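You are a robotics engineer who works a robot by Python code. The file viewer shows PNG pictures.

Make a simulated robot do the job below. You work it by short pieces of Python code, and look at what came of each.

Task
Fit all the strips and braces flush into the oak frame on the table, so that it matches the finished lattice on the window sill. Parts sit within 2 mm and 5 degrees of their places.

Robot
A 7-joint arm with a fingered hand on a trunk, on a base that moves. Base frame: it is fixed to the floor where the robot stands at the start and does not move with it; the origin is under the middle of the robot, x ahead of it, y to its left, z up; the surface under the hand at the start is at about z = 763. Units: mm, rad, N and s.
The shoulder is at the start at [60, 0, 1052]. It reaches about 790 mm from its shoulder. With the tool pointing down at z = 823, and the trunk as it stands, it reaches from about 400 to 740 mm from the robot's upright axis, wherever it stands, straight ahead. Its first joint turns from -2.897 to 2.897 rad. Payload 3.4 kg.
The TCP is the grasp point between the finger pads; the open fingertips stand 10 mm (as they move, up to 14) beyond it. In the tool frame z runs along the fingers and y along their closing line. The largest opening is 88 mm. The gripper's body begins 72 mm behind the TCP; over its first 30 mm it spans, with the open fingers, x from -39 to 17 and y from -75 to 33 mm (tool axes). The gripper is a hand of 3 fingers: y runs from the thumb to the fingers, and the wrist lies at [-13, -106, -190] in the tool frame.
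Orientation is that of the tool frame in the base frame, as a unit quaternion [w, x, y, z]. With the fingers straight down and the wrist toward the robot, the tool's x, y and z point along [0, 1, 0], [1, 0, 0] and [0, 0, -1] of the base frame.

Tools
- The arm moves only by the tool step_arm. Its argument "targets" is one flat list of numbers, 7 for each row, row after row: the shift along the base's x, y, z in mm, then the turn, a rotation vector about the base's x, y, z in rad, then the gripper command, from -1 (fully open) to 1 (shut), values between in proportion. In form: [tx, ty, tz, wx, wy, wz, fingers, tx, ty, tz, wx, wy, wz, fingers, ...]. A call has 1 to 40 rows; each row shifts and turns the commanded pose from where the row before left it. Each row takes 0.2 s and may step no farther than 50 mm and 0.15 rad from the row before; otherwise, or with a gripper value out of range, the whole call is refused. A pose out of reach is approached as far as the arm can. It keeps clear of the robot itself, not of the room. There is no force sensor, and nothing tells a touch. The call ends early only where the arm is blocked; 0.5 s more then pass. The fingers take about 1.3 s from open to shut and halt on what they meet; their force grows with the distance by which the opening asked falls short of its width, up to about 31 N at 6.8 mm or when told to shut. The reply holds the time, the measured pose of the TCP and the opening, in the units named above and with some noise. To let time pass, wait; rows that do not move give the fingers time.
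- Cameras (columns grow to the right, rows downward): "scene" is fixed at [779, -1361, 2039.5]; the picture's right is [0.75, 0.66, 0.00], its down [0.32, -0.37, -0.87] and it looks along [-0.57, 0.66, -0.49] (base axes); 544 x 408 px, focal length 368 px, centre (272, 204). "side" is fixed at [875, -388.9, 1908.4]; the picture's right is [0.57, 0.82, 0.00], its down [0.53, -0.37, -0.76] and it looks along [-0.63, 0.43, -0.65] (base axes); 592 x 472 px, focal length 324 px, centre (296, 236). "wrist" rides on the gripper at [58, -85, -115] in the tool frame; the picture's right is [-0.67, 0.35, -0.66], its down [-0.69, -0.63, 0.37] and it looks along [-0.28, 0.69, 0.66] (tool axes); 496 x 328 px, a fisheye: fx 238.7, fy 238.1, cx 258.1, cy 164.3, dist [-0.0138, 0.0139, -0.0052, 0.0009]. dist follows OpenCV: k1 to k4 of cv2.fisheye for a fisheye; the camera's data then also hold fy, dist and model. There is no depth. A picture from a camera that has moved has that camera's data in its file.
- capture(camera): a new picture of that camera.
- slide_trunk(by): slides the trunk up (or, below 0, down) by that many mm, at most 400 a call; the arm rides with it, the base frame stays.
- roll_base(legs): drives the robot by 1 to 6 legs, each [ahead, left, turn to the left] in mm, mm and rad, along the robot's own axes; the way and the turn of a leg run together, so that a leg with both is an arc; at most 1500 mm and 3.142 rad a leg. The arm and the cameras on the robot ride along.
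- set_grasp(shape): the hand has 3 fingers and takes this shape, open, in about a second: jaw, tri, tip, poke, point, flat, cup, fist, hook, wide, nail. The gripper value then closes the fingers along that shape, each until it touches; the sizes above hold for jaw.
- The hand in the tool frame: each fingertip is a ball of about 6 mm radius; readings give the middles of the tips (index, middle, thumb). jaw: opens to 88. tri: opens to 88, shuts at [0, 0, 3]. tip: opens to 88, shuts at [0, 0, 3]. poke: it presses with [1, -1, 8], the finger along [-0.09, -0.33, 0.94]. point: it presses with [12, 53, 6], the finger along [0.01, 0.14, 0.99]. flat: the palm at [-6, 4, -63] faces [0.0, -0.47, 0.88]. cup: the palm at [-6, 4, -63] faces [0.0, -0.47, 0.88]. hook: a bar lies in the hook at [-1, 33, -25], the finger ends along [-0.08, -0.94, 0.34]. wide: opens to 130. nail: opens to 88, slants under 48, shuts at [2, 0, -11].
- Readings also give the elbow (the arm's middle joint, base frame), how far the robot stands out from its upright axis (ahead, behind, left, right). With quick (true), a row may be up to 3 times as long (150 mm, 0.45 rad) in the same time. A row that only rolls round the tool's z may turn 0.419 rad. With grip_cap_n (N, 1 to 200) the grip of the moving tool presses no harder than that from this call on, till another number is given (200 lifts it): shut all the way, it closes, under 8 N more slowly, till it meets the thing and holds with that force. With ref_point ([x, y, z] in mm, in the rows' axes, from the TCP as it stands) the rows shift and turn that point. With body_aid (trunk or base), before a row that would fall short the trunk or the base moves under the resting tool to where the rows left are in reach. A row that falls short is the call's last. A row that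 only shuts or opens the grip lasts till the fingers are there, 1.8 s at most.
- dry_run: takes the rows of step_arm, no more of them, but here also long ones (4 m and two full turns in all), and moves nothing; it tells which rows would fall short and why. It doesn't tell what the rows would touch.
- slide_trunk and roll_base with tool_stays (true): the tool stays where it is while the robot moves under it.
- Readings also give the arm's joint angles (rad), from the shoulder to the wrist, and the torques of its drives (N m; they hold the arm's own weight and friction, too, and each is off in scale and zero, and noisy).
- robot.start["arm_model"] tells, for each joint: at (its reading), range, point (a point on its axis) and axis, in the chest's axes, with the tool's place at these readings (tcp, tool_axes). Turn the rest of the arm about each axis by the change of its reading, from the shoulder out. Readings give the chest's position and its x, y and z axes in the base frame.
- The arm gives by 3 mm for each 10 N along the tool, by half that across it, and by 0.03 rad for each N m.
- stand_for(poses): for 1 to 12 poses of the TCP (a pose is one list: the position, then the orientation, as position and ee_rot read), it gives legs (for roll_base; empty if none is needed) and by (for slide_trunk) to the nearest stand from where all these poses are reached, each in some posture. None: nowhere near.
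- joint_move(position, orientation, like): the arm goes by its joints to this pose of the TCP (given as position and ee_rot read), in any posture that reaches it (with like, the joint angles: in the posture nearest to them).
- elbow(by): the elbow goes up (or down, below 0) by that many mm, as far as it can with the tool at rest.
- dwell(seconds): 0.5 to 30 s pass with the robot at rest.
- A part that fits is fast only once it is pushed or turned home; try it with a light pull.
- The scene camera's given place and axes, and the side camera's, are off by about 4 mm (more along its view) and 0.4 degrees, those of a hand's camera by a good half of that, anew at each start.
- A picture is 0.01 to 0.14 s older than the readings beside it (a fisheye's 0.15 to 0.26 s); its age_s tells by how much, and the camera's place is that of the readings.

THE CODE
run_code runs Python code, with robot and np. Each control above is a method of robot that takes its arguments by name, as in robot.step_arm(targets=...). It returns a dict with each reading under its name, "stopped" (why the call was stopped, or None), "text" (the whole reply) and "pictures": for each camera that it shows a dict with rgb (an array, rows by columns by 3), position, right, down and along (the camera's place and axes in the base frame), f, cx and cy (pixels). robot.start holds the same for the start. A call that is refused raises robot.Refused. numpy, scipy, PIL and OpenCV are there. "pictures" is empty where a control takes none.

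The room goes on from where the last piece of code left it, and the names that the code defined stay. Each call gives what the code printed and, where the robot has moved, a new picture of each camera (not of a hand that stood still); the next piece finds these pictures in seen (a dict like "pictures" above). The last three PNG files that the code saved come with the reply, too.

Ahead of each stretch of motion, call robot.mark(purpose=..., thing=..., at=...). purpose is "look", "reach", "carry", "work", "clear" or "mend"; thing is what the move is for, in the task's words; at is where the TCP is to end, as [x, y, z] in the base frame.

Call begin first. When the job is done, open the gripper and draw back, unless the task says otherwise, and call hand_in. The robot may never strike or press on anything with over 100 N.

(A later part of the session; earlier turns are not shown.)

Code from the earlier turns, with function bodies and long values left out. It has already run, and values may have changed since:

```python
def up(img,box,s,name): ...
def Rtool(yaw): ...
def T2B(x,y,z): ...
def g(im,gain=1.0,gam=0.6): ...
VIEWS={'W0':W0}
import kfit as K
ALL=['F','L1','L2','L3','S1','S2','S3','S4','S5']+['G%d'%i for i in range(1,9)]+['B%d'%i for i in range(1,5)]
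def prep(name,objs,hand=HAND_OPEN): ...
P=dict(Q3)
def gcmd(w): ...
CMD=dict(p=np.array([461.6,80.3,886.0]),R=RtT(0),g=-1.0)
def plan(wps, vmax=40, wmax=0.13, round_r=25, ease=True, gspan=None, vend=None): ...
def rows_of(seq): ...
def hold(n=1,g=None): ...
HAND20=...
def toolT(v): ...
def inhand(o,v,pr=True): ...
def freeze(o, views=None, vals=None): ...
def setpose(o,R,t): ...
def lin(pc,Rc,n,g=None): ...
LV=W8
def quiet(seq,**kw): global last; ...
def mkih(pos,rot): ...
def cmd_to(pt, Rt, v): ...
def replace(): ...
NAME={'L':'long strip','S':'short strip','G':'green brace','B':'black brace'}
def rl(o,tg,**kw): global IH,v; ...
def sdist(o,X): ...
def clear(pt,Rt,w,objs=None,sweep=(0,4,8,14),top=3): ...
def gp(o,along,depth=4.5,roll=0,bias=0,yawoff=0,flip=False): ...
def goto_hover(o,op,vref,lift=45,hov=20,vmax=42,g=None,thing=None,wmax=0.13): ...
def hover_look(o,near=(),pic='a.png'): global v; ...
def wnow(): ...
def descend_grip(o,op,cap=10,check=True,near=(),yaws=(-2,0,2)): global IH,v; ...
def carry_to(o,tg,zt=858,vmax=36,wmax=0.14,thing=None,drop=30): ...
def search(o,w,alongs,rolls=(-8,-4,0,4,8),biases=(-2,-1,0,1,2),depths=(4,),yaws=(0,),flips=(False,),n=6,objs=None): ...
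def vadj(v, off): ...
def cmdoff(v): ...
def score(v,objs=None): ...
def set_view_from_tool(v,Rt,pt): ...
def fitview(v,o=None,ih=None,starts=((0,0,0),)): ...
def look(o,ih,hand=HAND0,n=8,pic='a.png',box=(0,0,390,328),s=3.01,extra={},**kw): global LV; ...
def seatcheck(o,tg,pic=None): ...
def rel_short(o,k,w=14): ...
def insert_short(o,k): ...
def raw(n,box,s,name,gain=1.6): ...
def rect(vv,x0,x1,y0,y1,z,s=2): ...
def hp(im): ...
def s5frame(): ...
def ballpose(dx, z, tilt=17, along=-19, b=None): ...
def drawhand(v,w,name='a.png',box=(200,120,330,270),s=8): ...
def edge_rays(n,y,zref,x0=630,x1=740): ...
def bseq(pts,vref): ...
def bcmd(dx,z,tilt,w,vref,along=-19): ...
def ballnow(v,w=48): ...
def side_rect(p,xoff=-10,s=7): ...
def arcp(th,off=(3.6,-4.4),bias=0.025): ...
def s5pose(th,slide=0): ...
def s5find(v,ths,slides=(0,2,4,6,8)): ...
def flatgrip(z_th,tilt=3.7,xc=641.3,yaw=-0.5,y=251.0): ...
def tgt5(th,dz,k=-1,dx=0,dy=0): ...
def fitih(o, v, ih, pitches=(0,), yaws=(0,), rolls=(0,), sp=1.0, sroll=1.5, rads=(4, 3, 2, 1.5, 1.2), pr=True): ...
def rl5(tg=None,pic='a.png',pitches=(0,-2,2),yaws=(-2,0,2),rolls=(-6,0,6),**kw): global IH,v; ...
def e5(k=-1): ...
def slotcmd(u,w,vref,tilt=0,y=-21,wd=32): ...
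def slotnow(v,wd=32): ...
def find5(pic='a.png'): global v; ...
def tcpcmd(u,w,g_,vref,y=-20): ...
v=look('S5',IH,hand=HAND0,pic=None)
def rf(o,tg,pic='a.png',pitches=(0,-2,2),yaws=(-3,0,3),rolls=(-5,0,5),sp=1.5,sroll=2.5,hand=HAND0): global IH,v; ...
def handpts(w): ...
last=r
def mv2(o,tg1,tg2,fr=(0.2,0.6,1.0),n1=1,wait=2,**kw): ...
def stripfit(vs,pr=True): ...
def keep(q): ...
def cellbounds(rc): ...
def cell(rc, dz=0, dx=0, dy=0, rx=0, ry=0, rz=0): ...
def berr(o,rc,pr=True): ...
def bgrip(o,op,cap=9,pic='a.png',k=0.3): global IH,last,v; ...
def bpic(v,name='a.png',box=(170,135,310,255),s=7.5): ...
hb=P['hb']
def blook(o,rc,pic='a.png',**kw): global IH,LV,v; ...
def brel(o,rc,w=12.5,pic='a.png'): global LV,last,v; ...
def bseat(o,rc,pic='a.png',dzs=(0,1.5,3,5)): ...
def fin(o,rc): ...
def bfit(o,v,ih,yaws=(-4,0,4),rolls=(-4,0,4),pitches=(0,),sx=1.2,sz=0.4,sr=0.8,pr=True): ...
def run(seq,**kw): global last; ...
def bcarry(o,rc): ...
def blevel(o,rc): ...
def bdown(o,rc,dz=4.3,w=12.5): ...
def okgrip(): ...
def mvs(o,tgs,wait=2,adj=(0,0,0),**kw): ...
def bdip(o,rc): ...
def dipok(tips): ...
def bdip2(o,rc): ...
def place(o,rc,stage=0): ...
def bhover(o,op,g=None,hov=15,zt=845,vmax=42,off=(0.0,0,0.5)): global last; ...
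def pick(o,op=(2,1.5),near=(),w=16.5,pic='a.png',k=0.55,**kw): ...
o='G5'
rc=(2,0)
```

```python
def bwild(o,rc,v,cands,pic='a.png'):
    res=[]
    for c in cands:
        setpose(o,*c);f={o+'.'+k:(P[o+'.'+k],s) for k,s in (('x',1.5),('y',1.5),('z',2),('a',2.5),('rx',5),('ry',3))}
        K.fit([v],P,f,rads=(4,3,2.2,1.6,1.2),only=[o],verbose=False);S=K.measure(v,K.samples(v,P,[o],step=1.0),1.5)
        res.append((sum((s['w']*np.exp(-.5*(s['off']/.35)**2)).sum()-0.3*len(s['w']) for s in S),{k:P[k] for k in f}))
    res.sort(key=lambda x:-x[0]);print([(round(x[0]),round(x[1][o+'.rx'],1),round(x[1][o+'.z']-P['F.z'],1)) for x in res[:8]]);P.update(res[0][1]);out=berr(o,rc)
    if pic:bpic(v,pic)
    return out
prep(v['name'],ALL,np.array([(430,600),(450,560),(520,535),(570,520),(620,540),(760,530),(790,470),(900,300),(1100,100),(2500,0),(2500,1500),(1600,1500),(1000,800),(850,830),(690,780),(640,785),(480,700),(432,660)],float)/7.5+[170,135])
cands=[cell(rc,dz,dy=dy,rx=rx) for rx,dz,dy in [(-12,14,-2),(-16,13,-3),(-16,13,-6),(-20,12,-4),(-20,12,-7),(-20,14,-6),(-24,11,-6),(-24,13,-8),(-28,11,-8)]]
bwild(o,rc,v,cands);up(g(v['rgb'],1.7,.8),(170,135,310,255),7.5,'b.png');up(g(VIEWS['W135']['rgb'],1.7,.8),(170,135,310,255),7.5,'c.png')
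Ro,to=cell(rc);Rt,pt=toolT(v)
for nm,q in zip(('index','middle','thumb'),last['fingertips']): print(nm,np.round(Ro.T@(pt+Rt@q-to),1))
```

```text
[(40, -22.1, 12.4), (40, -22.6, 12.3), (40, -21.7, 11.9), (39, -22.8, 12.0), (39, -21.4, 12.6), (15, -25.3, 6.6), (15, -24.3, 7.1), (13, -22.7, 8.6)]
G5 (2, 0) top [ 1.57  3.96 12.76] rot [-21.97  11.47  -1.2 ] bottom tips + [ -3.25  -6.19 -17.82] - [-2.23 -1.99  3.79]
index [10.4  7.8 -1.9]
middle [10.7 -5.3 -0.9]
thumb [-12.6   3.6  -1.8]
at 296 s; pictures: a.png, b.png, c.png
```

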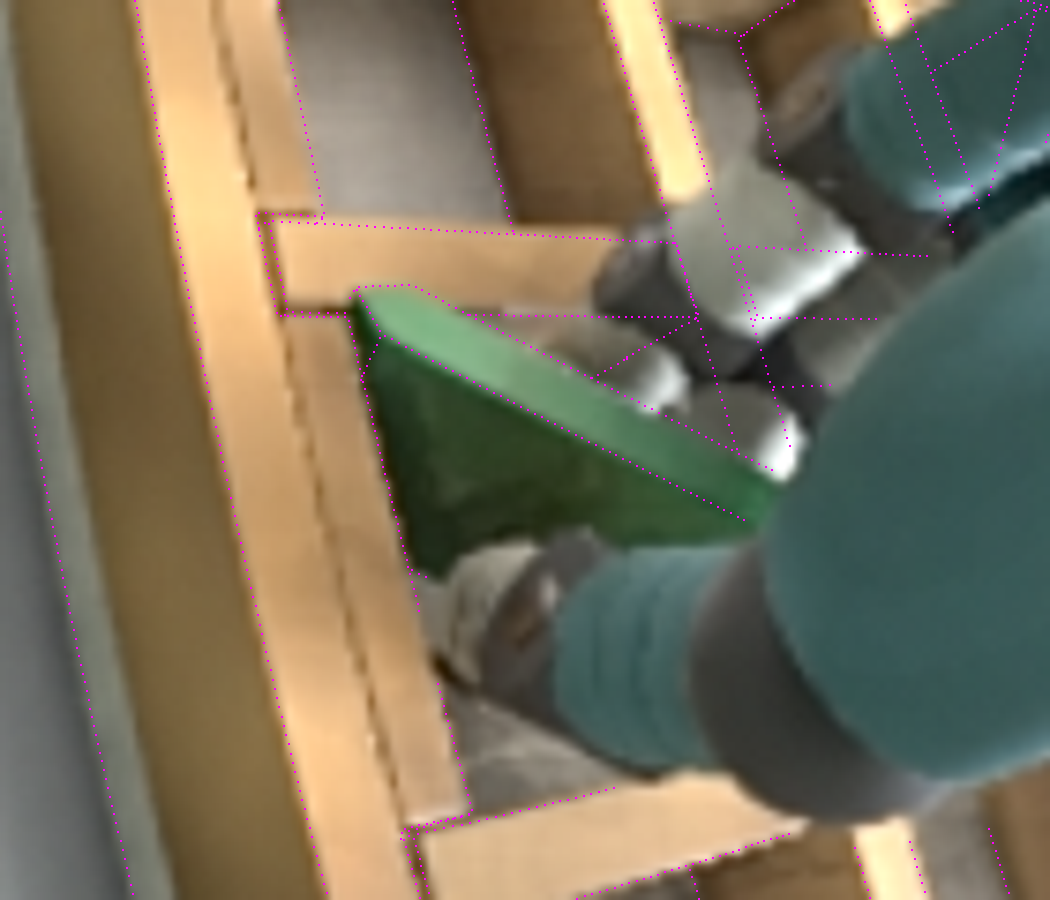

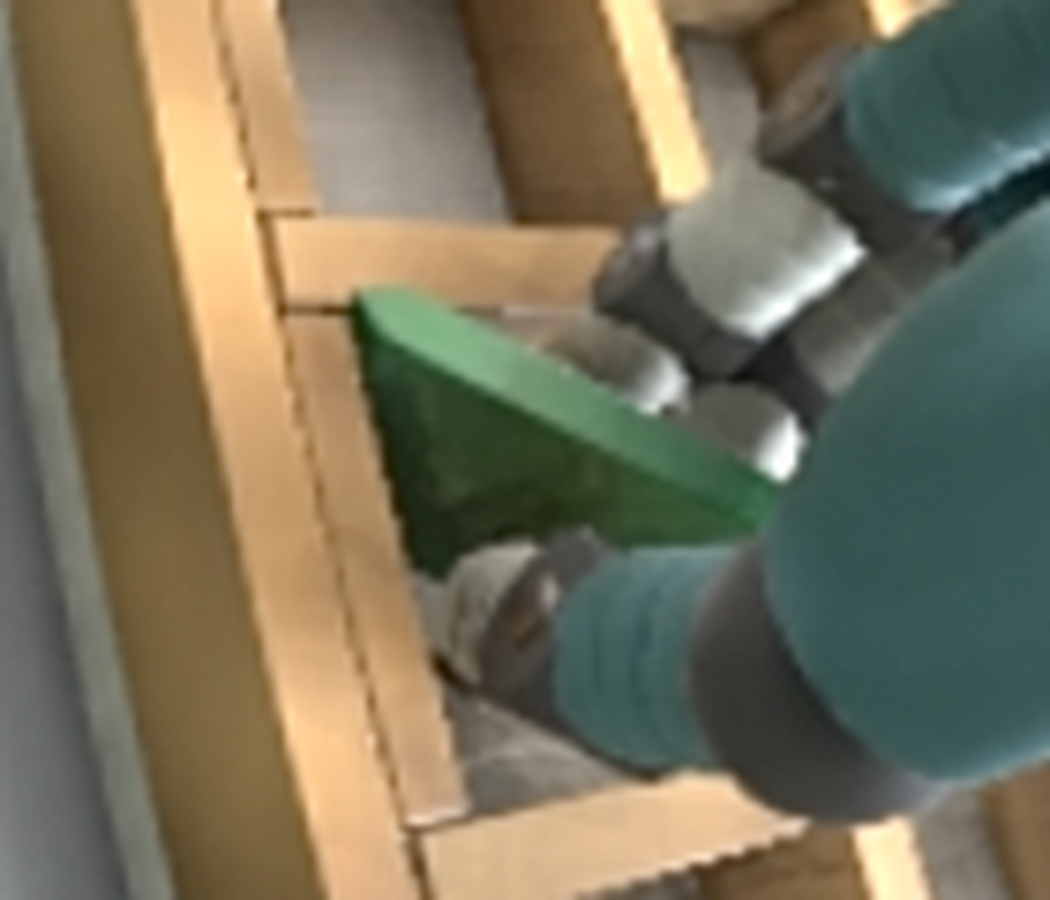

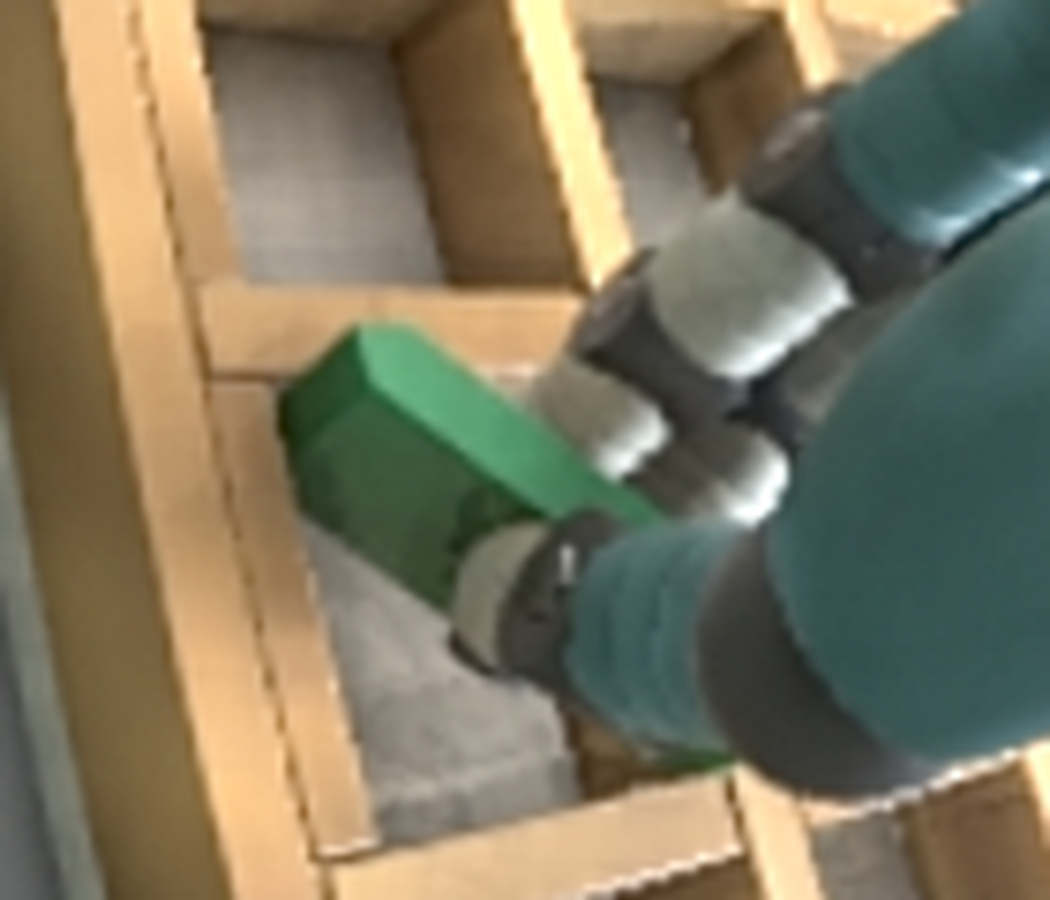

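```python
R,t=K.pose(o,P);Rh=Ro@K.rv([np.radians(-20),0,0])@K.rv([0,np.radians(2),0])@Rtool(0);ph=t+R@[0,2,-2]
ph=ph-Ro[:,0]*((Ro.T@(ph-to))[0]-0.6)
print(np.round(Ro.T@(ph-to),1),clear(ph,Rh,14,top=4,sweep=(0,)))
pc,Rc=cmd_to(ph,Rh,LV)
robot.mark(purpose='mend',thing='green brace cocked in its cell',at=[float(x) for x in T2B(*ph)])
seq=lin(pc,Rc,4);p0=CMD['p'].copy()
seq=[(p0+(pc-p0)*s,q[1],gg) for q,s,gg in zip(seq,(0.45,0.75,0.92,1.0),(gcmd(12.5),gcmd(15.5),gcmd(15.5),gcmd(15.5)))]
r=run(seq+[seq[-1]]*2)
Rk,tk=K.pose(o,P);freeze(o,[q for q in VIEWS.values() if o in q.get('objs',[])])
ALL.remove(o);v=look(None,None,hand=HAND20,pic=None);ALL.append(o);v['objs'].append(o)
bwild(o,rc,v,[(Rk,tk)]+cands[3:7]);inhand(o,v);
```

```text
[ 0.6  5.1 10.2] [(1.2, 'L1', 'index'), (2.6, 'G5', 'thumb'), (5.6, 'F', 'thumb'), (6.6, 'S1', 'middle')]
t 299.1 T [413.5 551.6 818.2] read-cmd [-2.3 -2.5  0.6] w 16.5 tau [0.86, -14.05, 0.67, -4.19, -0.31, 0.2] rows 6
W137 view scores [914, 913, 912] cmd-true [ 0.5  1.5 -0.5] [ 0.2  0.1 -0.1]
[(38, -25.6, 11.8), (38, -24.0, 11.9), (38, -24.9, 11.6), (37, -25.2, 12.5), (37, -24.9, 12.5)]
G5 (2, 0) top [ 1.8   3.61 12.15] rot [-25.33  12.34  -2.56] bottom tips + [ -3.03  -8.33 -19.45] - [-2.81 -2.74  5.35]
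G5 in hand: pos [ 1.06 -0.46  1.98] rot [-5.5  10.69 -0.8 ]
at 299 s; pictures: scene, wrist, side, a.png
```

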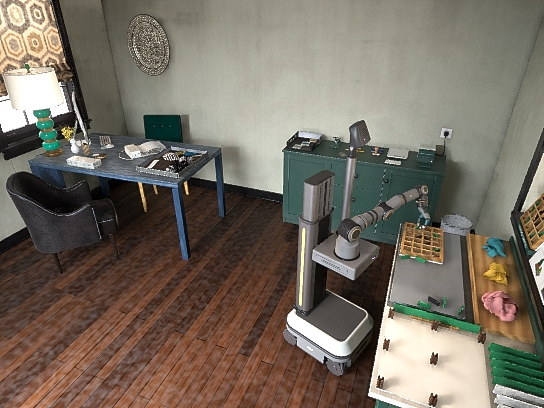

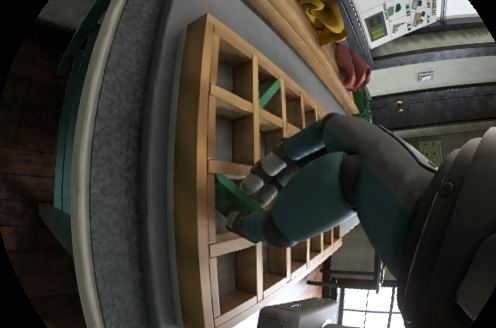

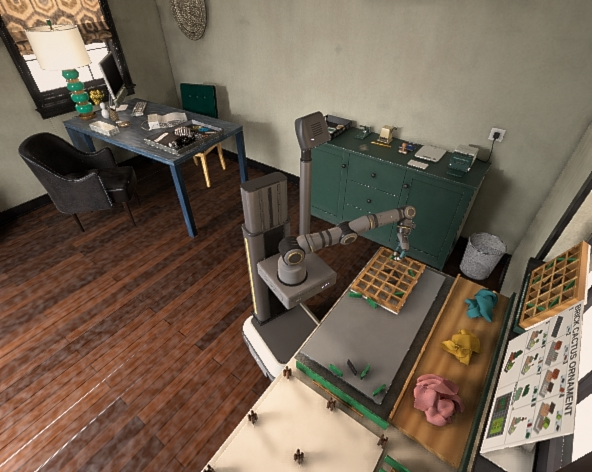

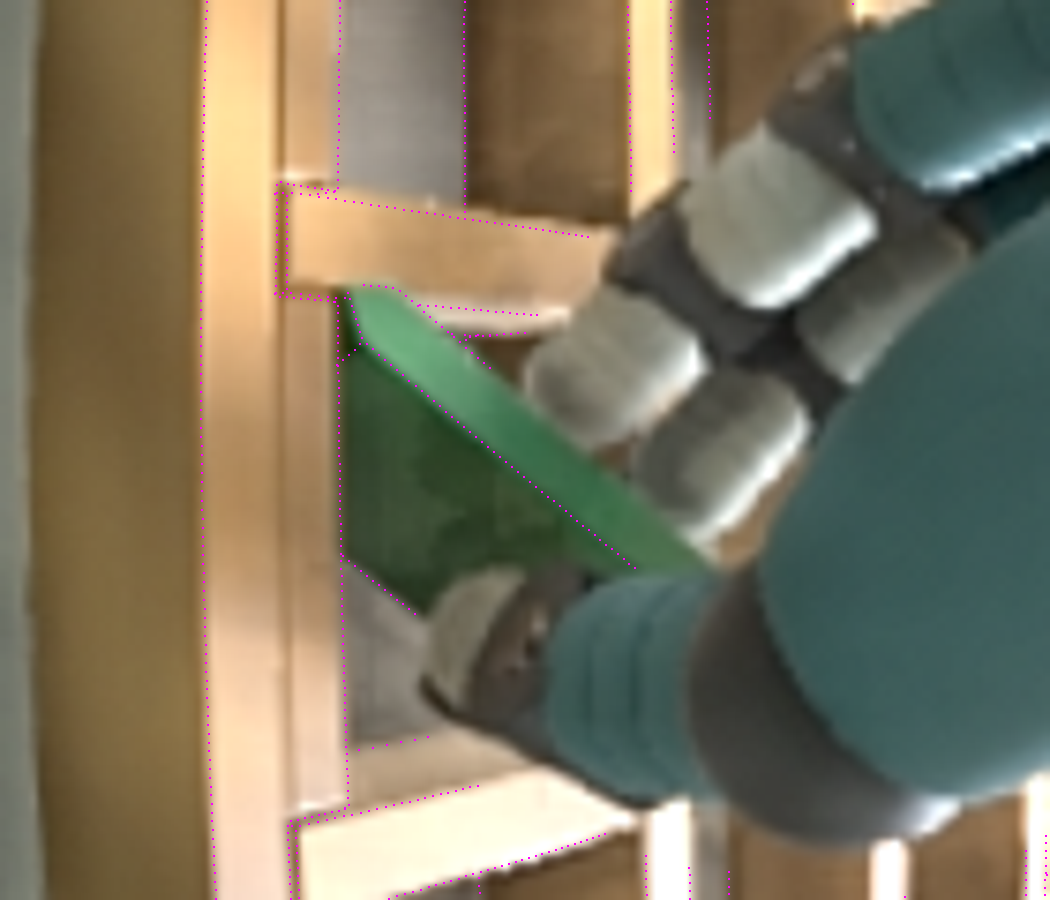

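```python
r=quiet(hold(3,1.0),grip_cap_n=9)
IH=mkih([0.3,-0.5,2.2],[-3,5,0]);Rk,tk=K.pose(o,P)
d,e,tips=blook(o,rc,pitches=(0,-3),rolls=(-4,0,5),sr=2,sz=0.8,pr=True)
```

```text
t 300.7 w 5.7 [[3.6, 7.3, 2.7], [-9.7, 6.3, 4.1], [0.4, -9.5, 2.5]] yaw -4.3 sep 16.5 thumb along 2.2
W138 view scores [1001, 1000, 999] cmd-true [ 1.   1.2 -0.2] [ 0.2  0.1 -0.1]
scores [(38, -46.1, 3.9, 19.3), (37, -45.5, 4.2, 19.4), (36, -46.3, 3.8, 19.2), (36, -46.1, 4.1, 19.2), (36, -46.2, 4.2, 19.2)]
G5 in hand: pos [-0.39  0.36  1.93] rot [-4.81  2.73 -1.58]
G5 (2, 0) top [-0.2   4.26 11.56] rot [-24.73   4.3   -1.97] bottom tips + [ -1.44  -7.48 -20.27] - [-2.45 -2.15  3.95]
at 301 s; pictures: scene, wrist, side, a.png
```

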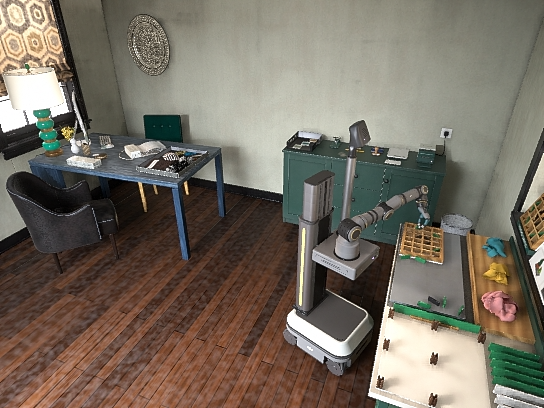

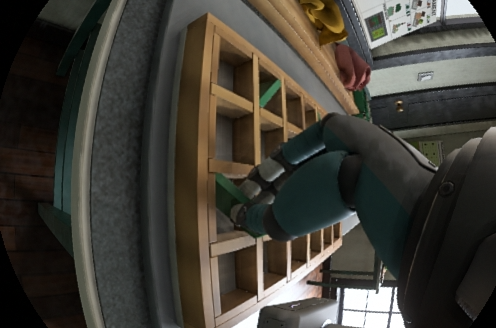

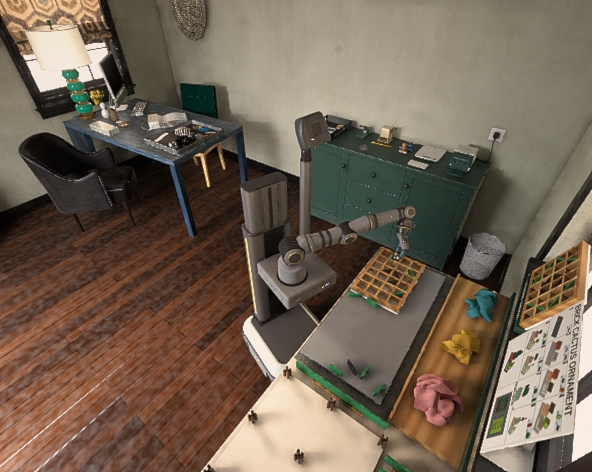

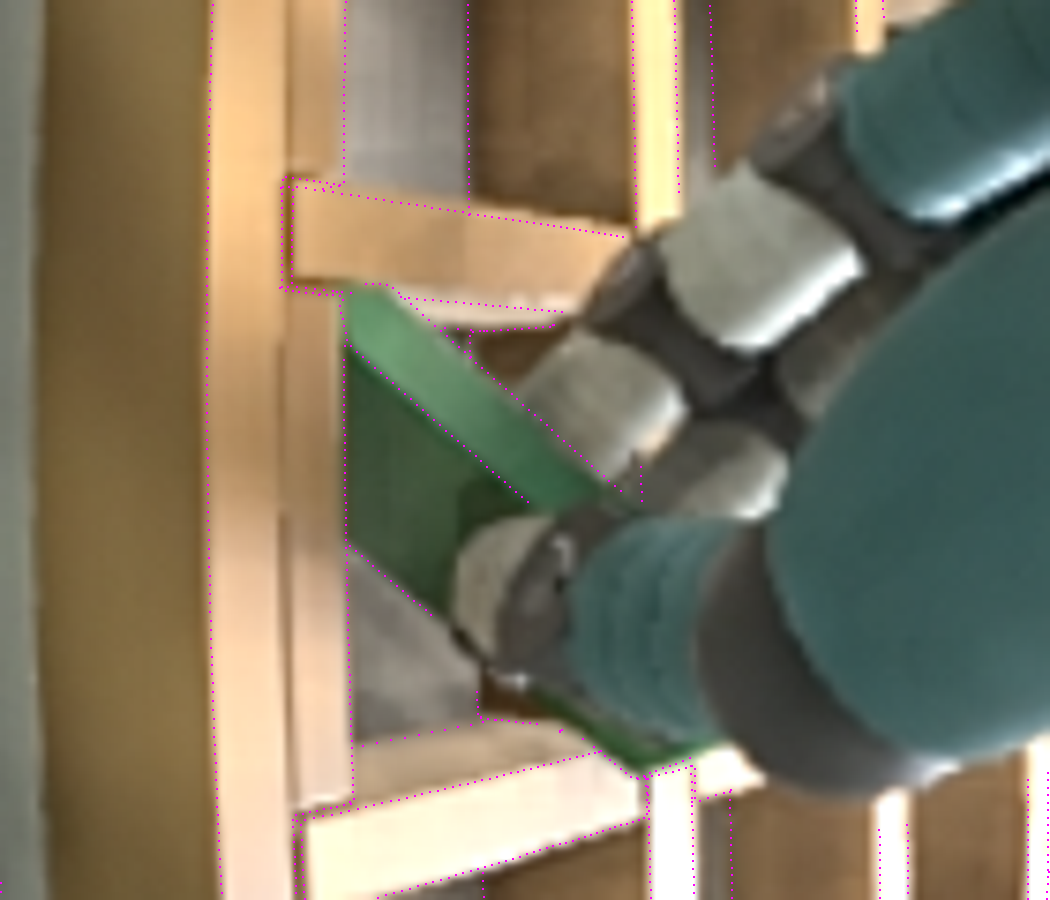

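```python
r=mvs(o,[cell(rc,hb-5.3,dx=-1.5,dy=-4.3,rx=-20,ry=3,rz=-1.5),cell(rc,hb-3.3,dx=-1,dy=-3.4,rx=-15,ry=2,rz=-1),cell(rc,hb-1.5,dx=-.4,dy=-2.3,rx=-10,ry=1,rz=-.5),cell(rc,hb-0.4,dy=-1.0,rx=-6),cell(rc,hb-0.5,dy=0.1,rx=-5)],wait=3)
d,e,tips=blook(o,rc,pitches=(0,-3,3),rolls=(-3,0,3),sr=1.5,sz=0.6,pr=True)
```

```text
t 302.5 T [415.3 551.6 828. ] read-cmd [ 0.3 -1.1  1. ] w 5.7 tau [0.79, -12.03, 1.18, -4.61, -0.41, 0.26] rows 8
W139 view scores [1037, 1036, 1035] cmd-true [0.3 0.  0. ] [ 0.2 -0.   0.2]
scores [(44, -45.0, 0.1, 28.3), (43, -44.4, 0.1, 28.4), (43, -44.9, -0.0, 28.4), (43, -44.7, 0.1, 28.4), (43, -44.8, 0.2, 28.3)]
G5 in hand: pos [-0.42  0.17  1.53] rot [-8.82  2.76 -2.19]
G5 (2, 0) top [-0.35  3.09 20.54] rot [-9.07  0.14 -0.89] bottom tips + [ 0.01 -0.71 -5.53] - [-0.88  0.02  3.59]
at 303 s; pictures: scene, wrist, side, a.png
```

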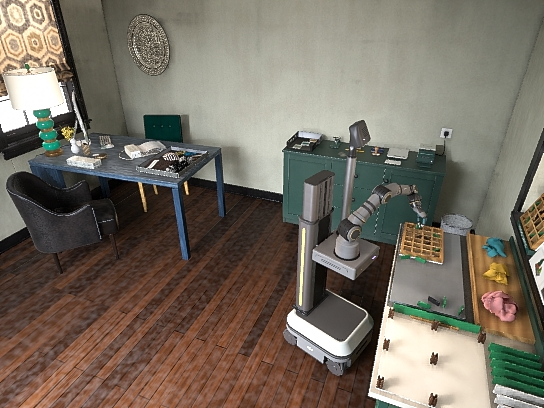

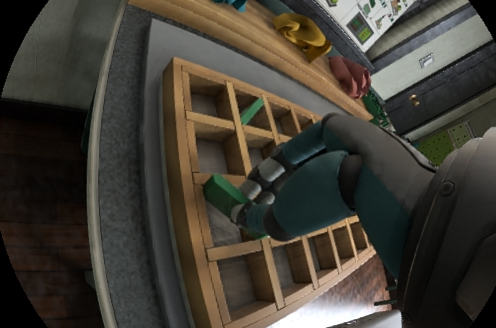

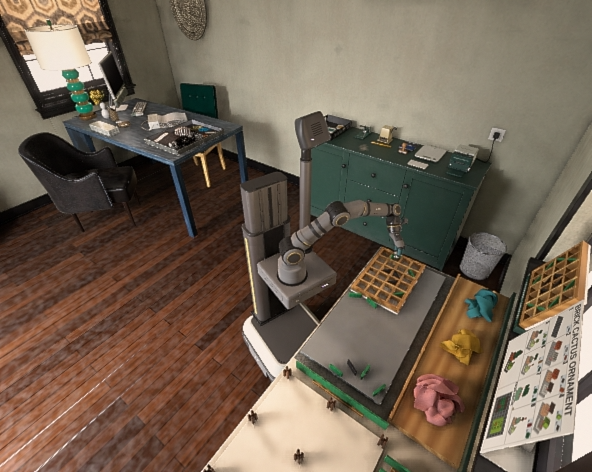

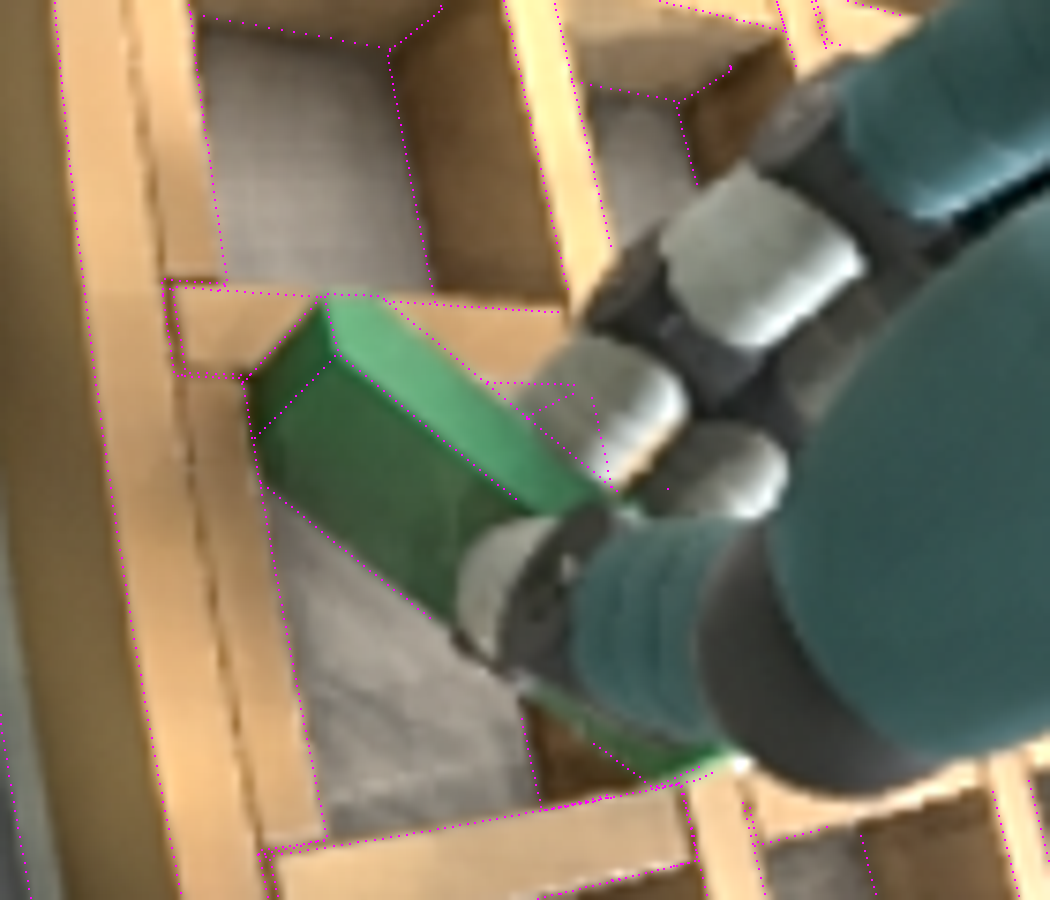

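```python
robot.mark(purpose='carry',thing='green brace',at=[float(x) for x in T2B(CMD['p'][0],CMD['p'][1],CMD['p'][2]-16)])
r=mvs(o,[cell(rc,hb-1.2,dy=0.1,rx=-7),cell(rc,hb-2.6,dy=0.45,rx=-4),cell(rc,hb-4.6,dy=0.4,rx=-1),cell(rc,hb-5.5,dy=0.3,rx=0)],wait=3)
d,e,tips=blook(o,rc,pitches=(0,-4,4),rolls=(-3,0,3),sr=1.5,sz=0.6,pr=True);print(r['joint torques'])
```

```text
t 304.0 T [412.6 549.7 822.7] read-cmd [-0.9 -0.9 -0. ] w 5.7 tau [0.46, -11.42, 0.64, -3.94, -0.48, 0.22] rows 7
W140 view scores [1009, 1008, 1007] cmd-true [-0.1  0.1  0.5] [ 0.3 -0.4  0.2]
scores [(51, -45.1, 0.6, 23.3), (49, -45.2, 0.6, 23.3), (49, -45.5, 0.6, 23.1), (49, -45.4, 0.6, 23.2), (49, -45.4, 0.6, 23.2)]
G5 in hand: pos [0.01 0.21 1.18] rot [-11.1    3.21  -3.19]
G5 (2, 0) top [ 0.75  0.65 15.49] rot [-2.62  0.61 -1.03] bottom tips + [ 1.02 -0.38 -7.59] - [-0.01 -0.31 -4.94]
[0.46, -11.42, 0.64, -3.94, -0.48, 0.22, 0.12]
at 304 s; pictures: scene, wrist, side, a.png
```

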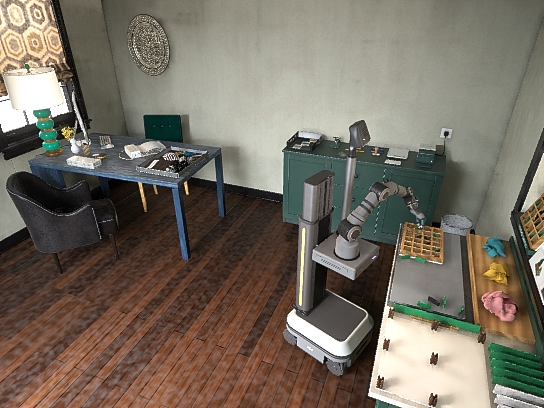

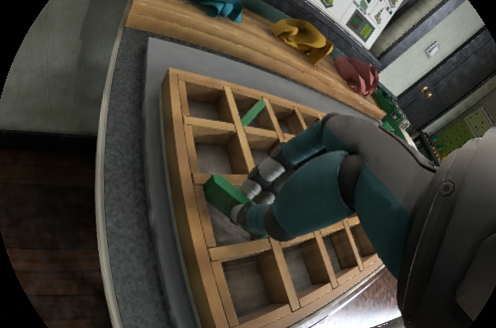

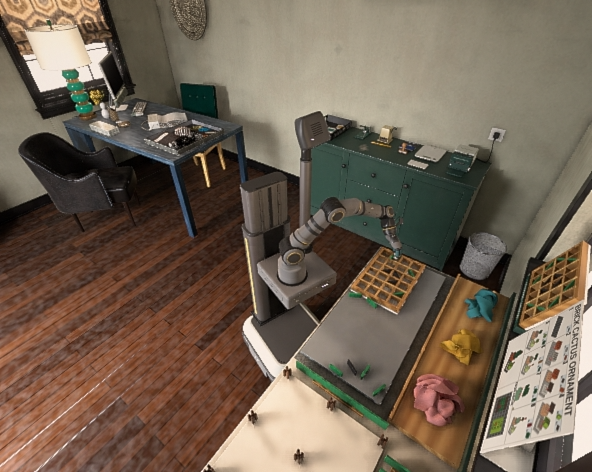

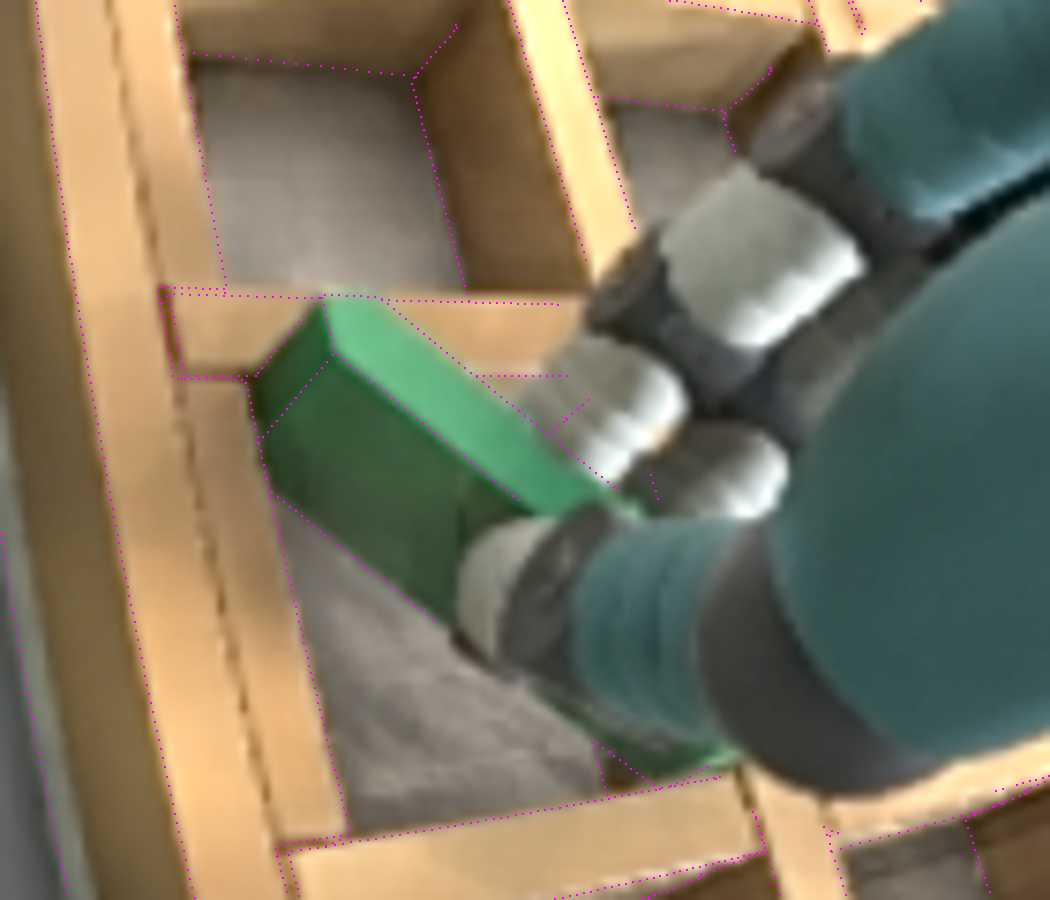

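```python
d,e,tips=bdown(o,rc,dz=4.8)
if -1.3<d[2]<0.8 and abs(e[0])<1.5: fin(o,rc);print('seated')
```

```text
t 305.2 T [412.6 551.3 811.4] read-cmd [-0.4  0.7 -0.6] w 5.6 tau [0.62, -10.61, 0.91, -4.72, -0.39, 0.21] rows 4
t 306.6 w 11.8 [[5.3, 10.2, 2.3], [-9.5, 9.6, 2.9], [0.5, -12.4, 1.9]] yaw -2.3 sep 22.4 thumb along 1.7
W141 view scores [908, 908, 908] cmd-true [ 0.2 -0.8 -0.2] [ 0.3 -0.   0.2]
G5 (2, 0) top [0.03 0.08 1.12] rot [ 0.08  0.94 -0.06] bottom tips + [ -0.3    0.11 -20.62] - [ -0.36   0.11 -20.69]
at 307 s; pictures: scene, wrist, side, a.png
```

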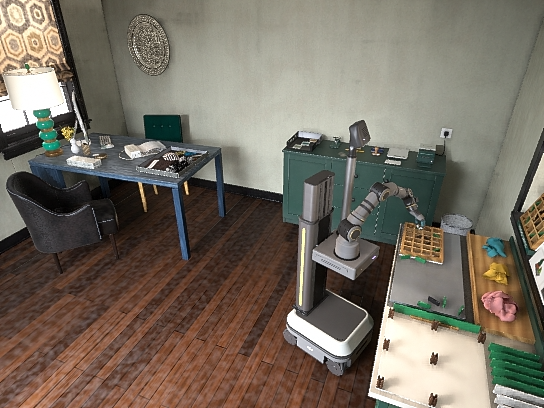

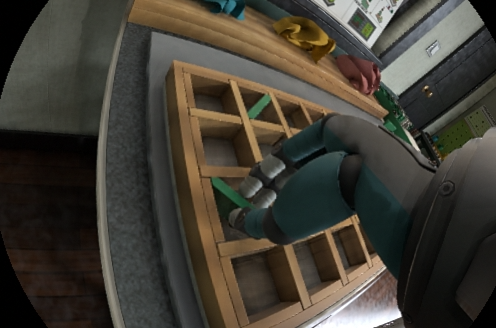

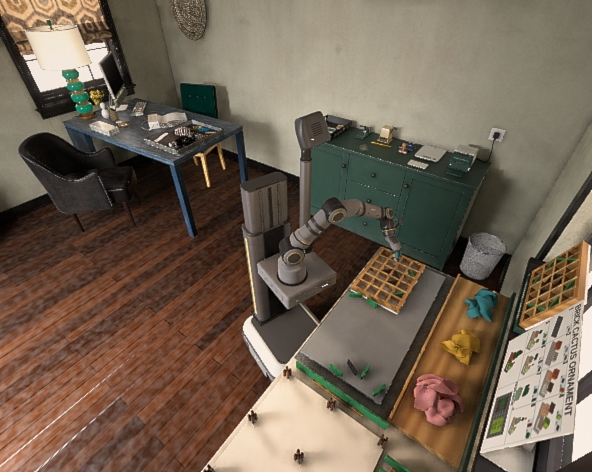

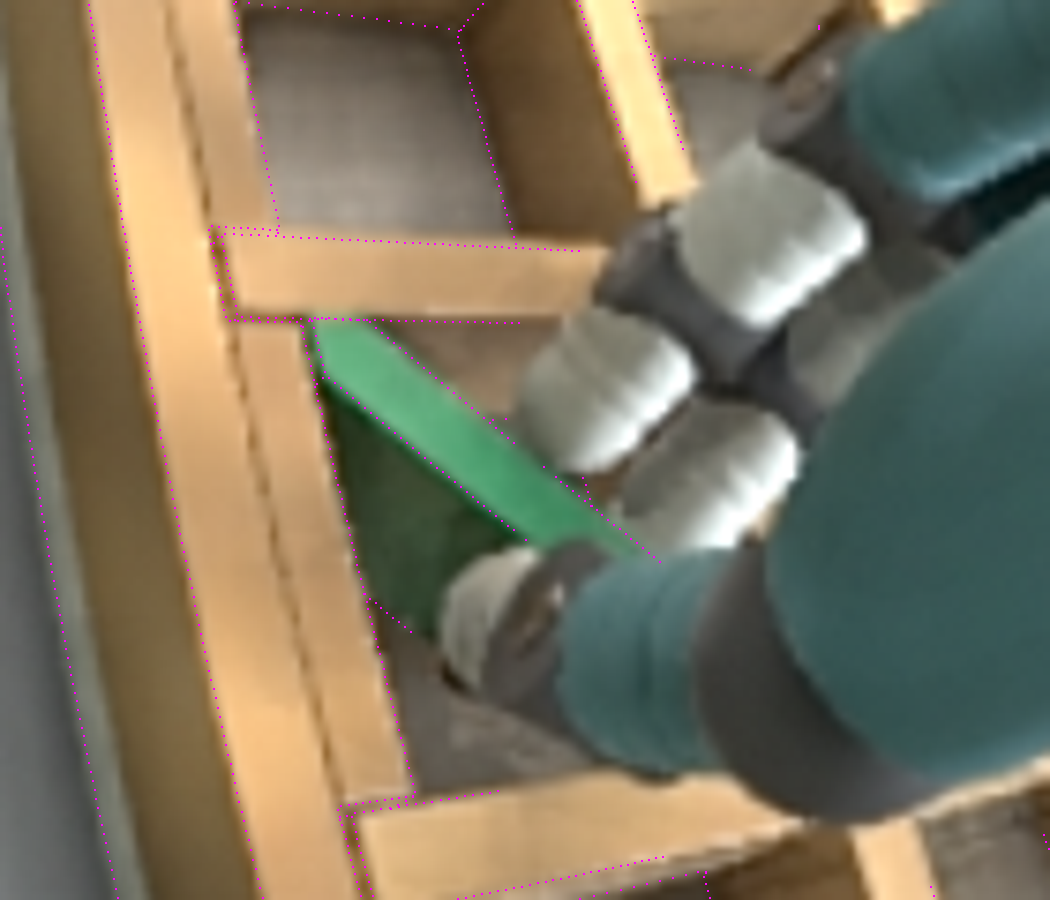

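```python
fin(o,rc)
def bcarry(o,rc):
    carry_to(o,cell(rc,hb+7,dy=2.3,rx=6),zt=850,vmax=42,drop=hb+3)
    return blook(o,rc,pic='c.png')
def bdip(o,rc):
    adj=np.array([0,0,0.8*(0.2-cmdoff(LV)[0][2])])
    mvs(o,[cell(rc,hb+4.5,dy=2.5,rx=6),cell(rc,hb+1.8,dy=2.4,rx=6),cell(rc,hb-0.6,dy=2.0,rx=6),cell(rc,hb-0.8,dy=0.9,rx=6),cell(rc,hb-0.8,dy=-0.2,rx=6)],adj=adj)
    return blook(o,rc,pic='b.png')
def dipok(tips): return tips[1][2]<-2.4 and abs(tips[0][0])<1.3 and abs(tips[1][0])<1.3 and tips[0][1]<0.8 and cmdoff(LV)[0][2]>-1.3
def bdip2(o,rc):
    mvs(o,[cell(rc,hb+0.3,dy=0.8,rx=6),cell(rc,hb-0.9,dy=0.3,rx=6),cell(rc,hb-0.9,dy=-0.3,rx=6)]);return blook(o,rc,pic='b.png')
def blevel(o,rc):
    mvs(o,[cell(rc,hb-2.0,dy=-0.45,rx=3.5),cell(rc,hb-4.0,dy=-0.35,rx=1),cell(rc,hb-6.3,dy=-0.1,rx=0)])
    return blook(o,rc,pic='a.png',pitches=(0,-5,5))
def place(o,rc,stage=0,**kw):
    if stage<=0:
        d,e,tips=bcarry(o,rc)
        if not(abs(d[0])<5 and abs(d[1]-1)<5 and abs(e[2])<7 and abs(e[1])<7 and tips[1][2]>0.5): return 'check after carry'
    if stage<=1:
        d,e,tips=bdip(o,rc)
        if not dipok(tips) and abs(tips[0][0])<2.5 and abs(tips[1][0])<2.5 and cmdoff(LV)[0][2]>-1.3: d,e,tips=bdip2(o,rc)
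        if not dipok(tips): return 'check after dip'
    if stage<=2:
        d,e,tips=blevel(o,rc)
        if not(max(tips[0][2],tips[1][2])<-4 and abs(e[0])<2.5 and abs(e[2])<2.2 and cmdoff(LV)[0][2]>-1.3): return 'check after level'
    d,e,tips=bdown(o,rc,**kw)
    if -1.3<d[2]<0.8 and abs(e[0])<1.5: fin(o,rc);return 'seated'
    return 'check seat'
o='G7';rc=(1,0);pick(o,near=('B4','G8'))
print(place(o,rc) if okgrip() else 'check grip')
```

```text
t 311.4 T [563.7 -39.5 817.7] read-cmd [-2.8  0.7  2. ] w 16.5 tau [0.59, -10.71, 1.89, -4.63, 0.23, -0.35] rows 21
W142 view scores [140, 140, 139] cmd-true [ 1.8 -0.9 -1.2] [0.3 0.  0.3]
W142 n 225 med|r| 0.18 | 
G7 {'x': 565.93, 'y': -41.92, 'z': 0, 'a': -2.1, 'rx': 0.0, 'ry': 0.0}
B4 {'x': 519.59, 'y': -54.72, 'z': 0, 'a': 62.91, 'rx': 0.0, 'ry': 0.0}
G8 {'x': 634.41, 'y': -70.42, 'z': 0, 'a': -17.48, 'rx': 0.0, 'ry': 0.0}
clearance [(4.0, 'G7', 'thumb'), (15.4, 'B4', 'thumb'), (35.6, 'G8', 'middle')]
t 312.6 T [565.8 -39.8 798.2] read-cmd [-1.4  0.8 -0.1] w 16.5 tau [0.76, -10.64, 2.09, -4.24, 0.22, -0.28] rows 4
t 314.1 w 4.6 [[6.2, 7.2, 3.2], [-10.2, 8.3, 2.9], [0.7, -9.2, 3.1]] yaw 3.8 sep 16.7 thumb along 3.8
W143 view scores [100, 100, 93] cmd-true [ 0.8 -0.7  0.1] [0.4 0.  0.4]
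tool z below top 2.0
scores [(43, -1.0, 4.4, 0.2), (43, -0.9, 4.4, 0.2), (43, -1.0, 4.4, 0.2), (42, -1.0, 4.2, 0.3), (42, -1.0, 4.2, 0.3)]
G7 in hand: pos [ 0.51 -1.87  2.17] rot [-0.    4.42  1.53]
G7 {'x': 566.86, 'y': -41.75, 'z': 0.23, 'a': -1.02, 'rx': -0.31, 'ry': 4.4}
t 319.1 T [461.1 551.4 833.9] read-cmd [-0.6 -0.6 -0.8] w 5.4 tau [1.11, -9.5, 1.9, -4.15, 0.19, -0.4] rows 21
t 319.1 w 5.4 [[4.6, 7.0, 2.8], [-9.2, 6.8, 3.3], [1.8, -8.8, 2.2]] yaw -0.8 sep 15.8 thumb along 3.9
W144 view scores [891, 890, 890] cmd-true [1.5 0.9 1.2] [0.6 0.4 0.5]
G7 in hand: pos [ 0.84 -2.07  2.16] rot [-0.97  4.67 -1.02]
G7 (1, 0) top [-1.31 -0.79 27.57] rot [ 4.78  0.5  -2.62] bottom tips + [-0.13  0.9   8.28] - [-2.79  1.16  3.47]
t 320.5 T [463.2 550.9 826.9] read-cmd [-0.5 -0.8 -0.3] w 5.3 tau [1.2, -9.15, 1.83, -4.51, 0.01, -0.32] rows 7
W145 view scores [971, 971, 971] cmd-true [1.6 1.5 0.1] [0.5 0.1 0.1]
G7 in hand: pos [ 1.01 -2.13  1.96] rot [-0.84  4.35 -0.99]
G7 (1, 0) top [-0.29 -2.79 20.99] rot [ 6.4  -0.15  0.43] bottom tips + [-0.46 -0.54  2.57] - [-0.03 -0.18 -3.87]
t 321.9 T [461.4 552.6 821.6] read-cmd [-0.7 -1.2  0.1] w 4.9 tau [0.65, -9.15, 1.53, -5.17, 0.09, -0.48] rows 5
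W146 view scores [1016, 1013, 1012] cmd-true [ 1.1  1.  -0.4] [0.3 0.2 0.2]
G7 in hand: pos [ 0.07 -2.94  1.86] rot [ 1.1   3.93 -0.29]
G7 (1, 0) top [-0.2  -1.01 15.79] rot [ 1.96 -0.62  0.66] bottom tips + [-0.3  -0.29 -4.99] - [ 0.38 -0.25 -6.96]
t 323.0 T [460.6 553.5 810.4] read-cmd [-1.3 -0.7  0.4] w 4.6 tau [1.13, -10.02, 2.17, -4.56, 0.14, -0.41] rows 4
t 324.4 w 12.3 [[4.3, 11.9, 3.8], [-8.4, 11.8, 3.0], [0.1, -13.4, 2.4]] yaw -0.5 sep 25.3 thumb along 2.0
W147 view scores [995, 994, 994] cmd-true [1.3 1.4 0.3] [0.3 0.1 0.2]
G7 (1, 0) top [0.05 0.1  0.52] rot [-0.8   0.01  0.42] bottom tips + [ -0.17  -0.21 -21.66] - [  0.26  -0.2  -20.85]
seated
at 324 s; pictures: scene, wrist, side, c.png, b.png, a.png
```

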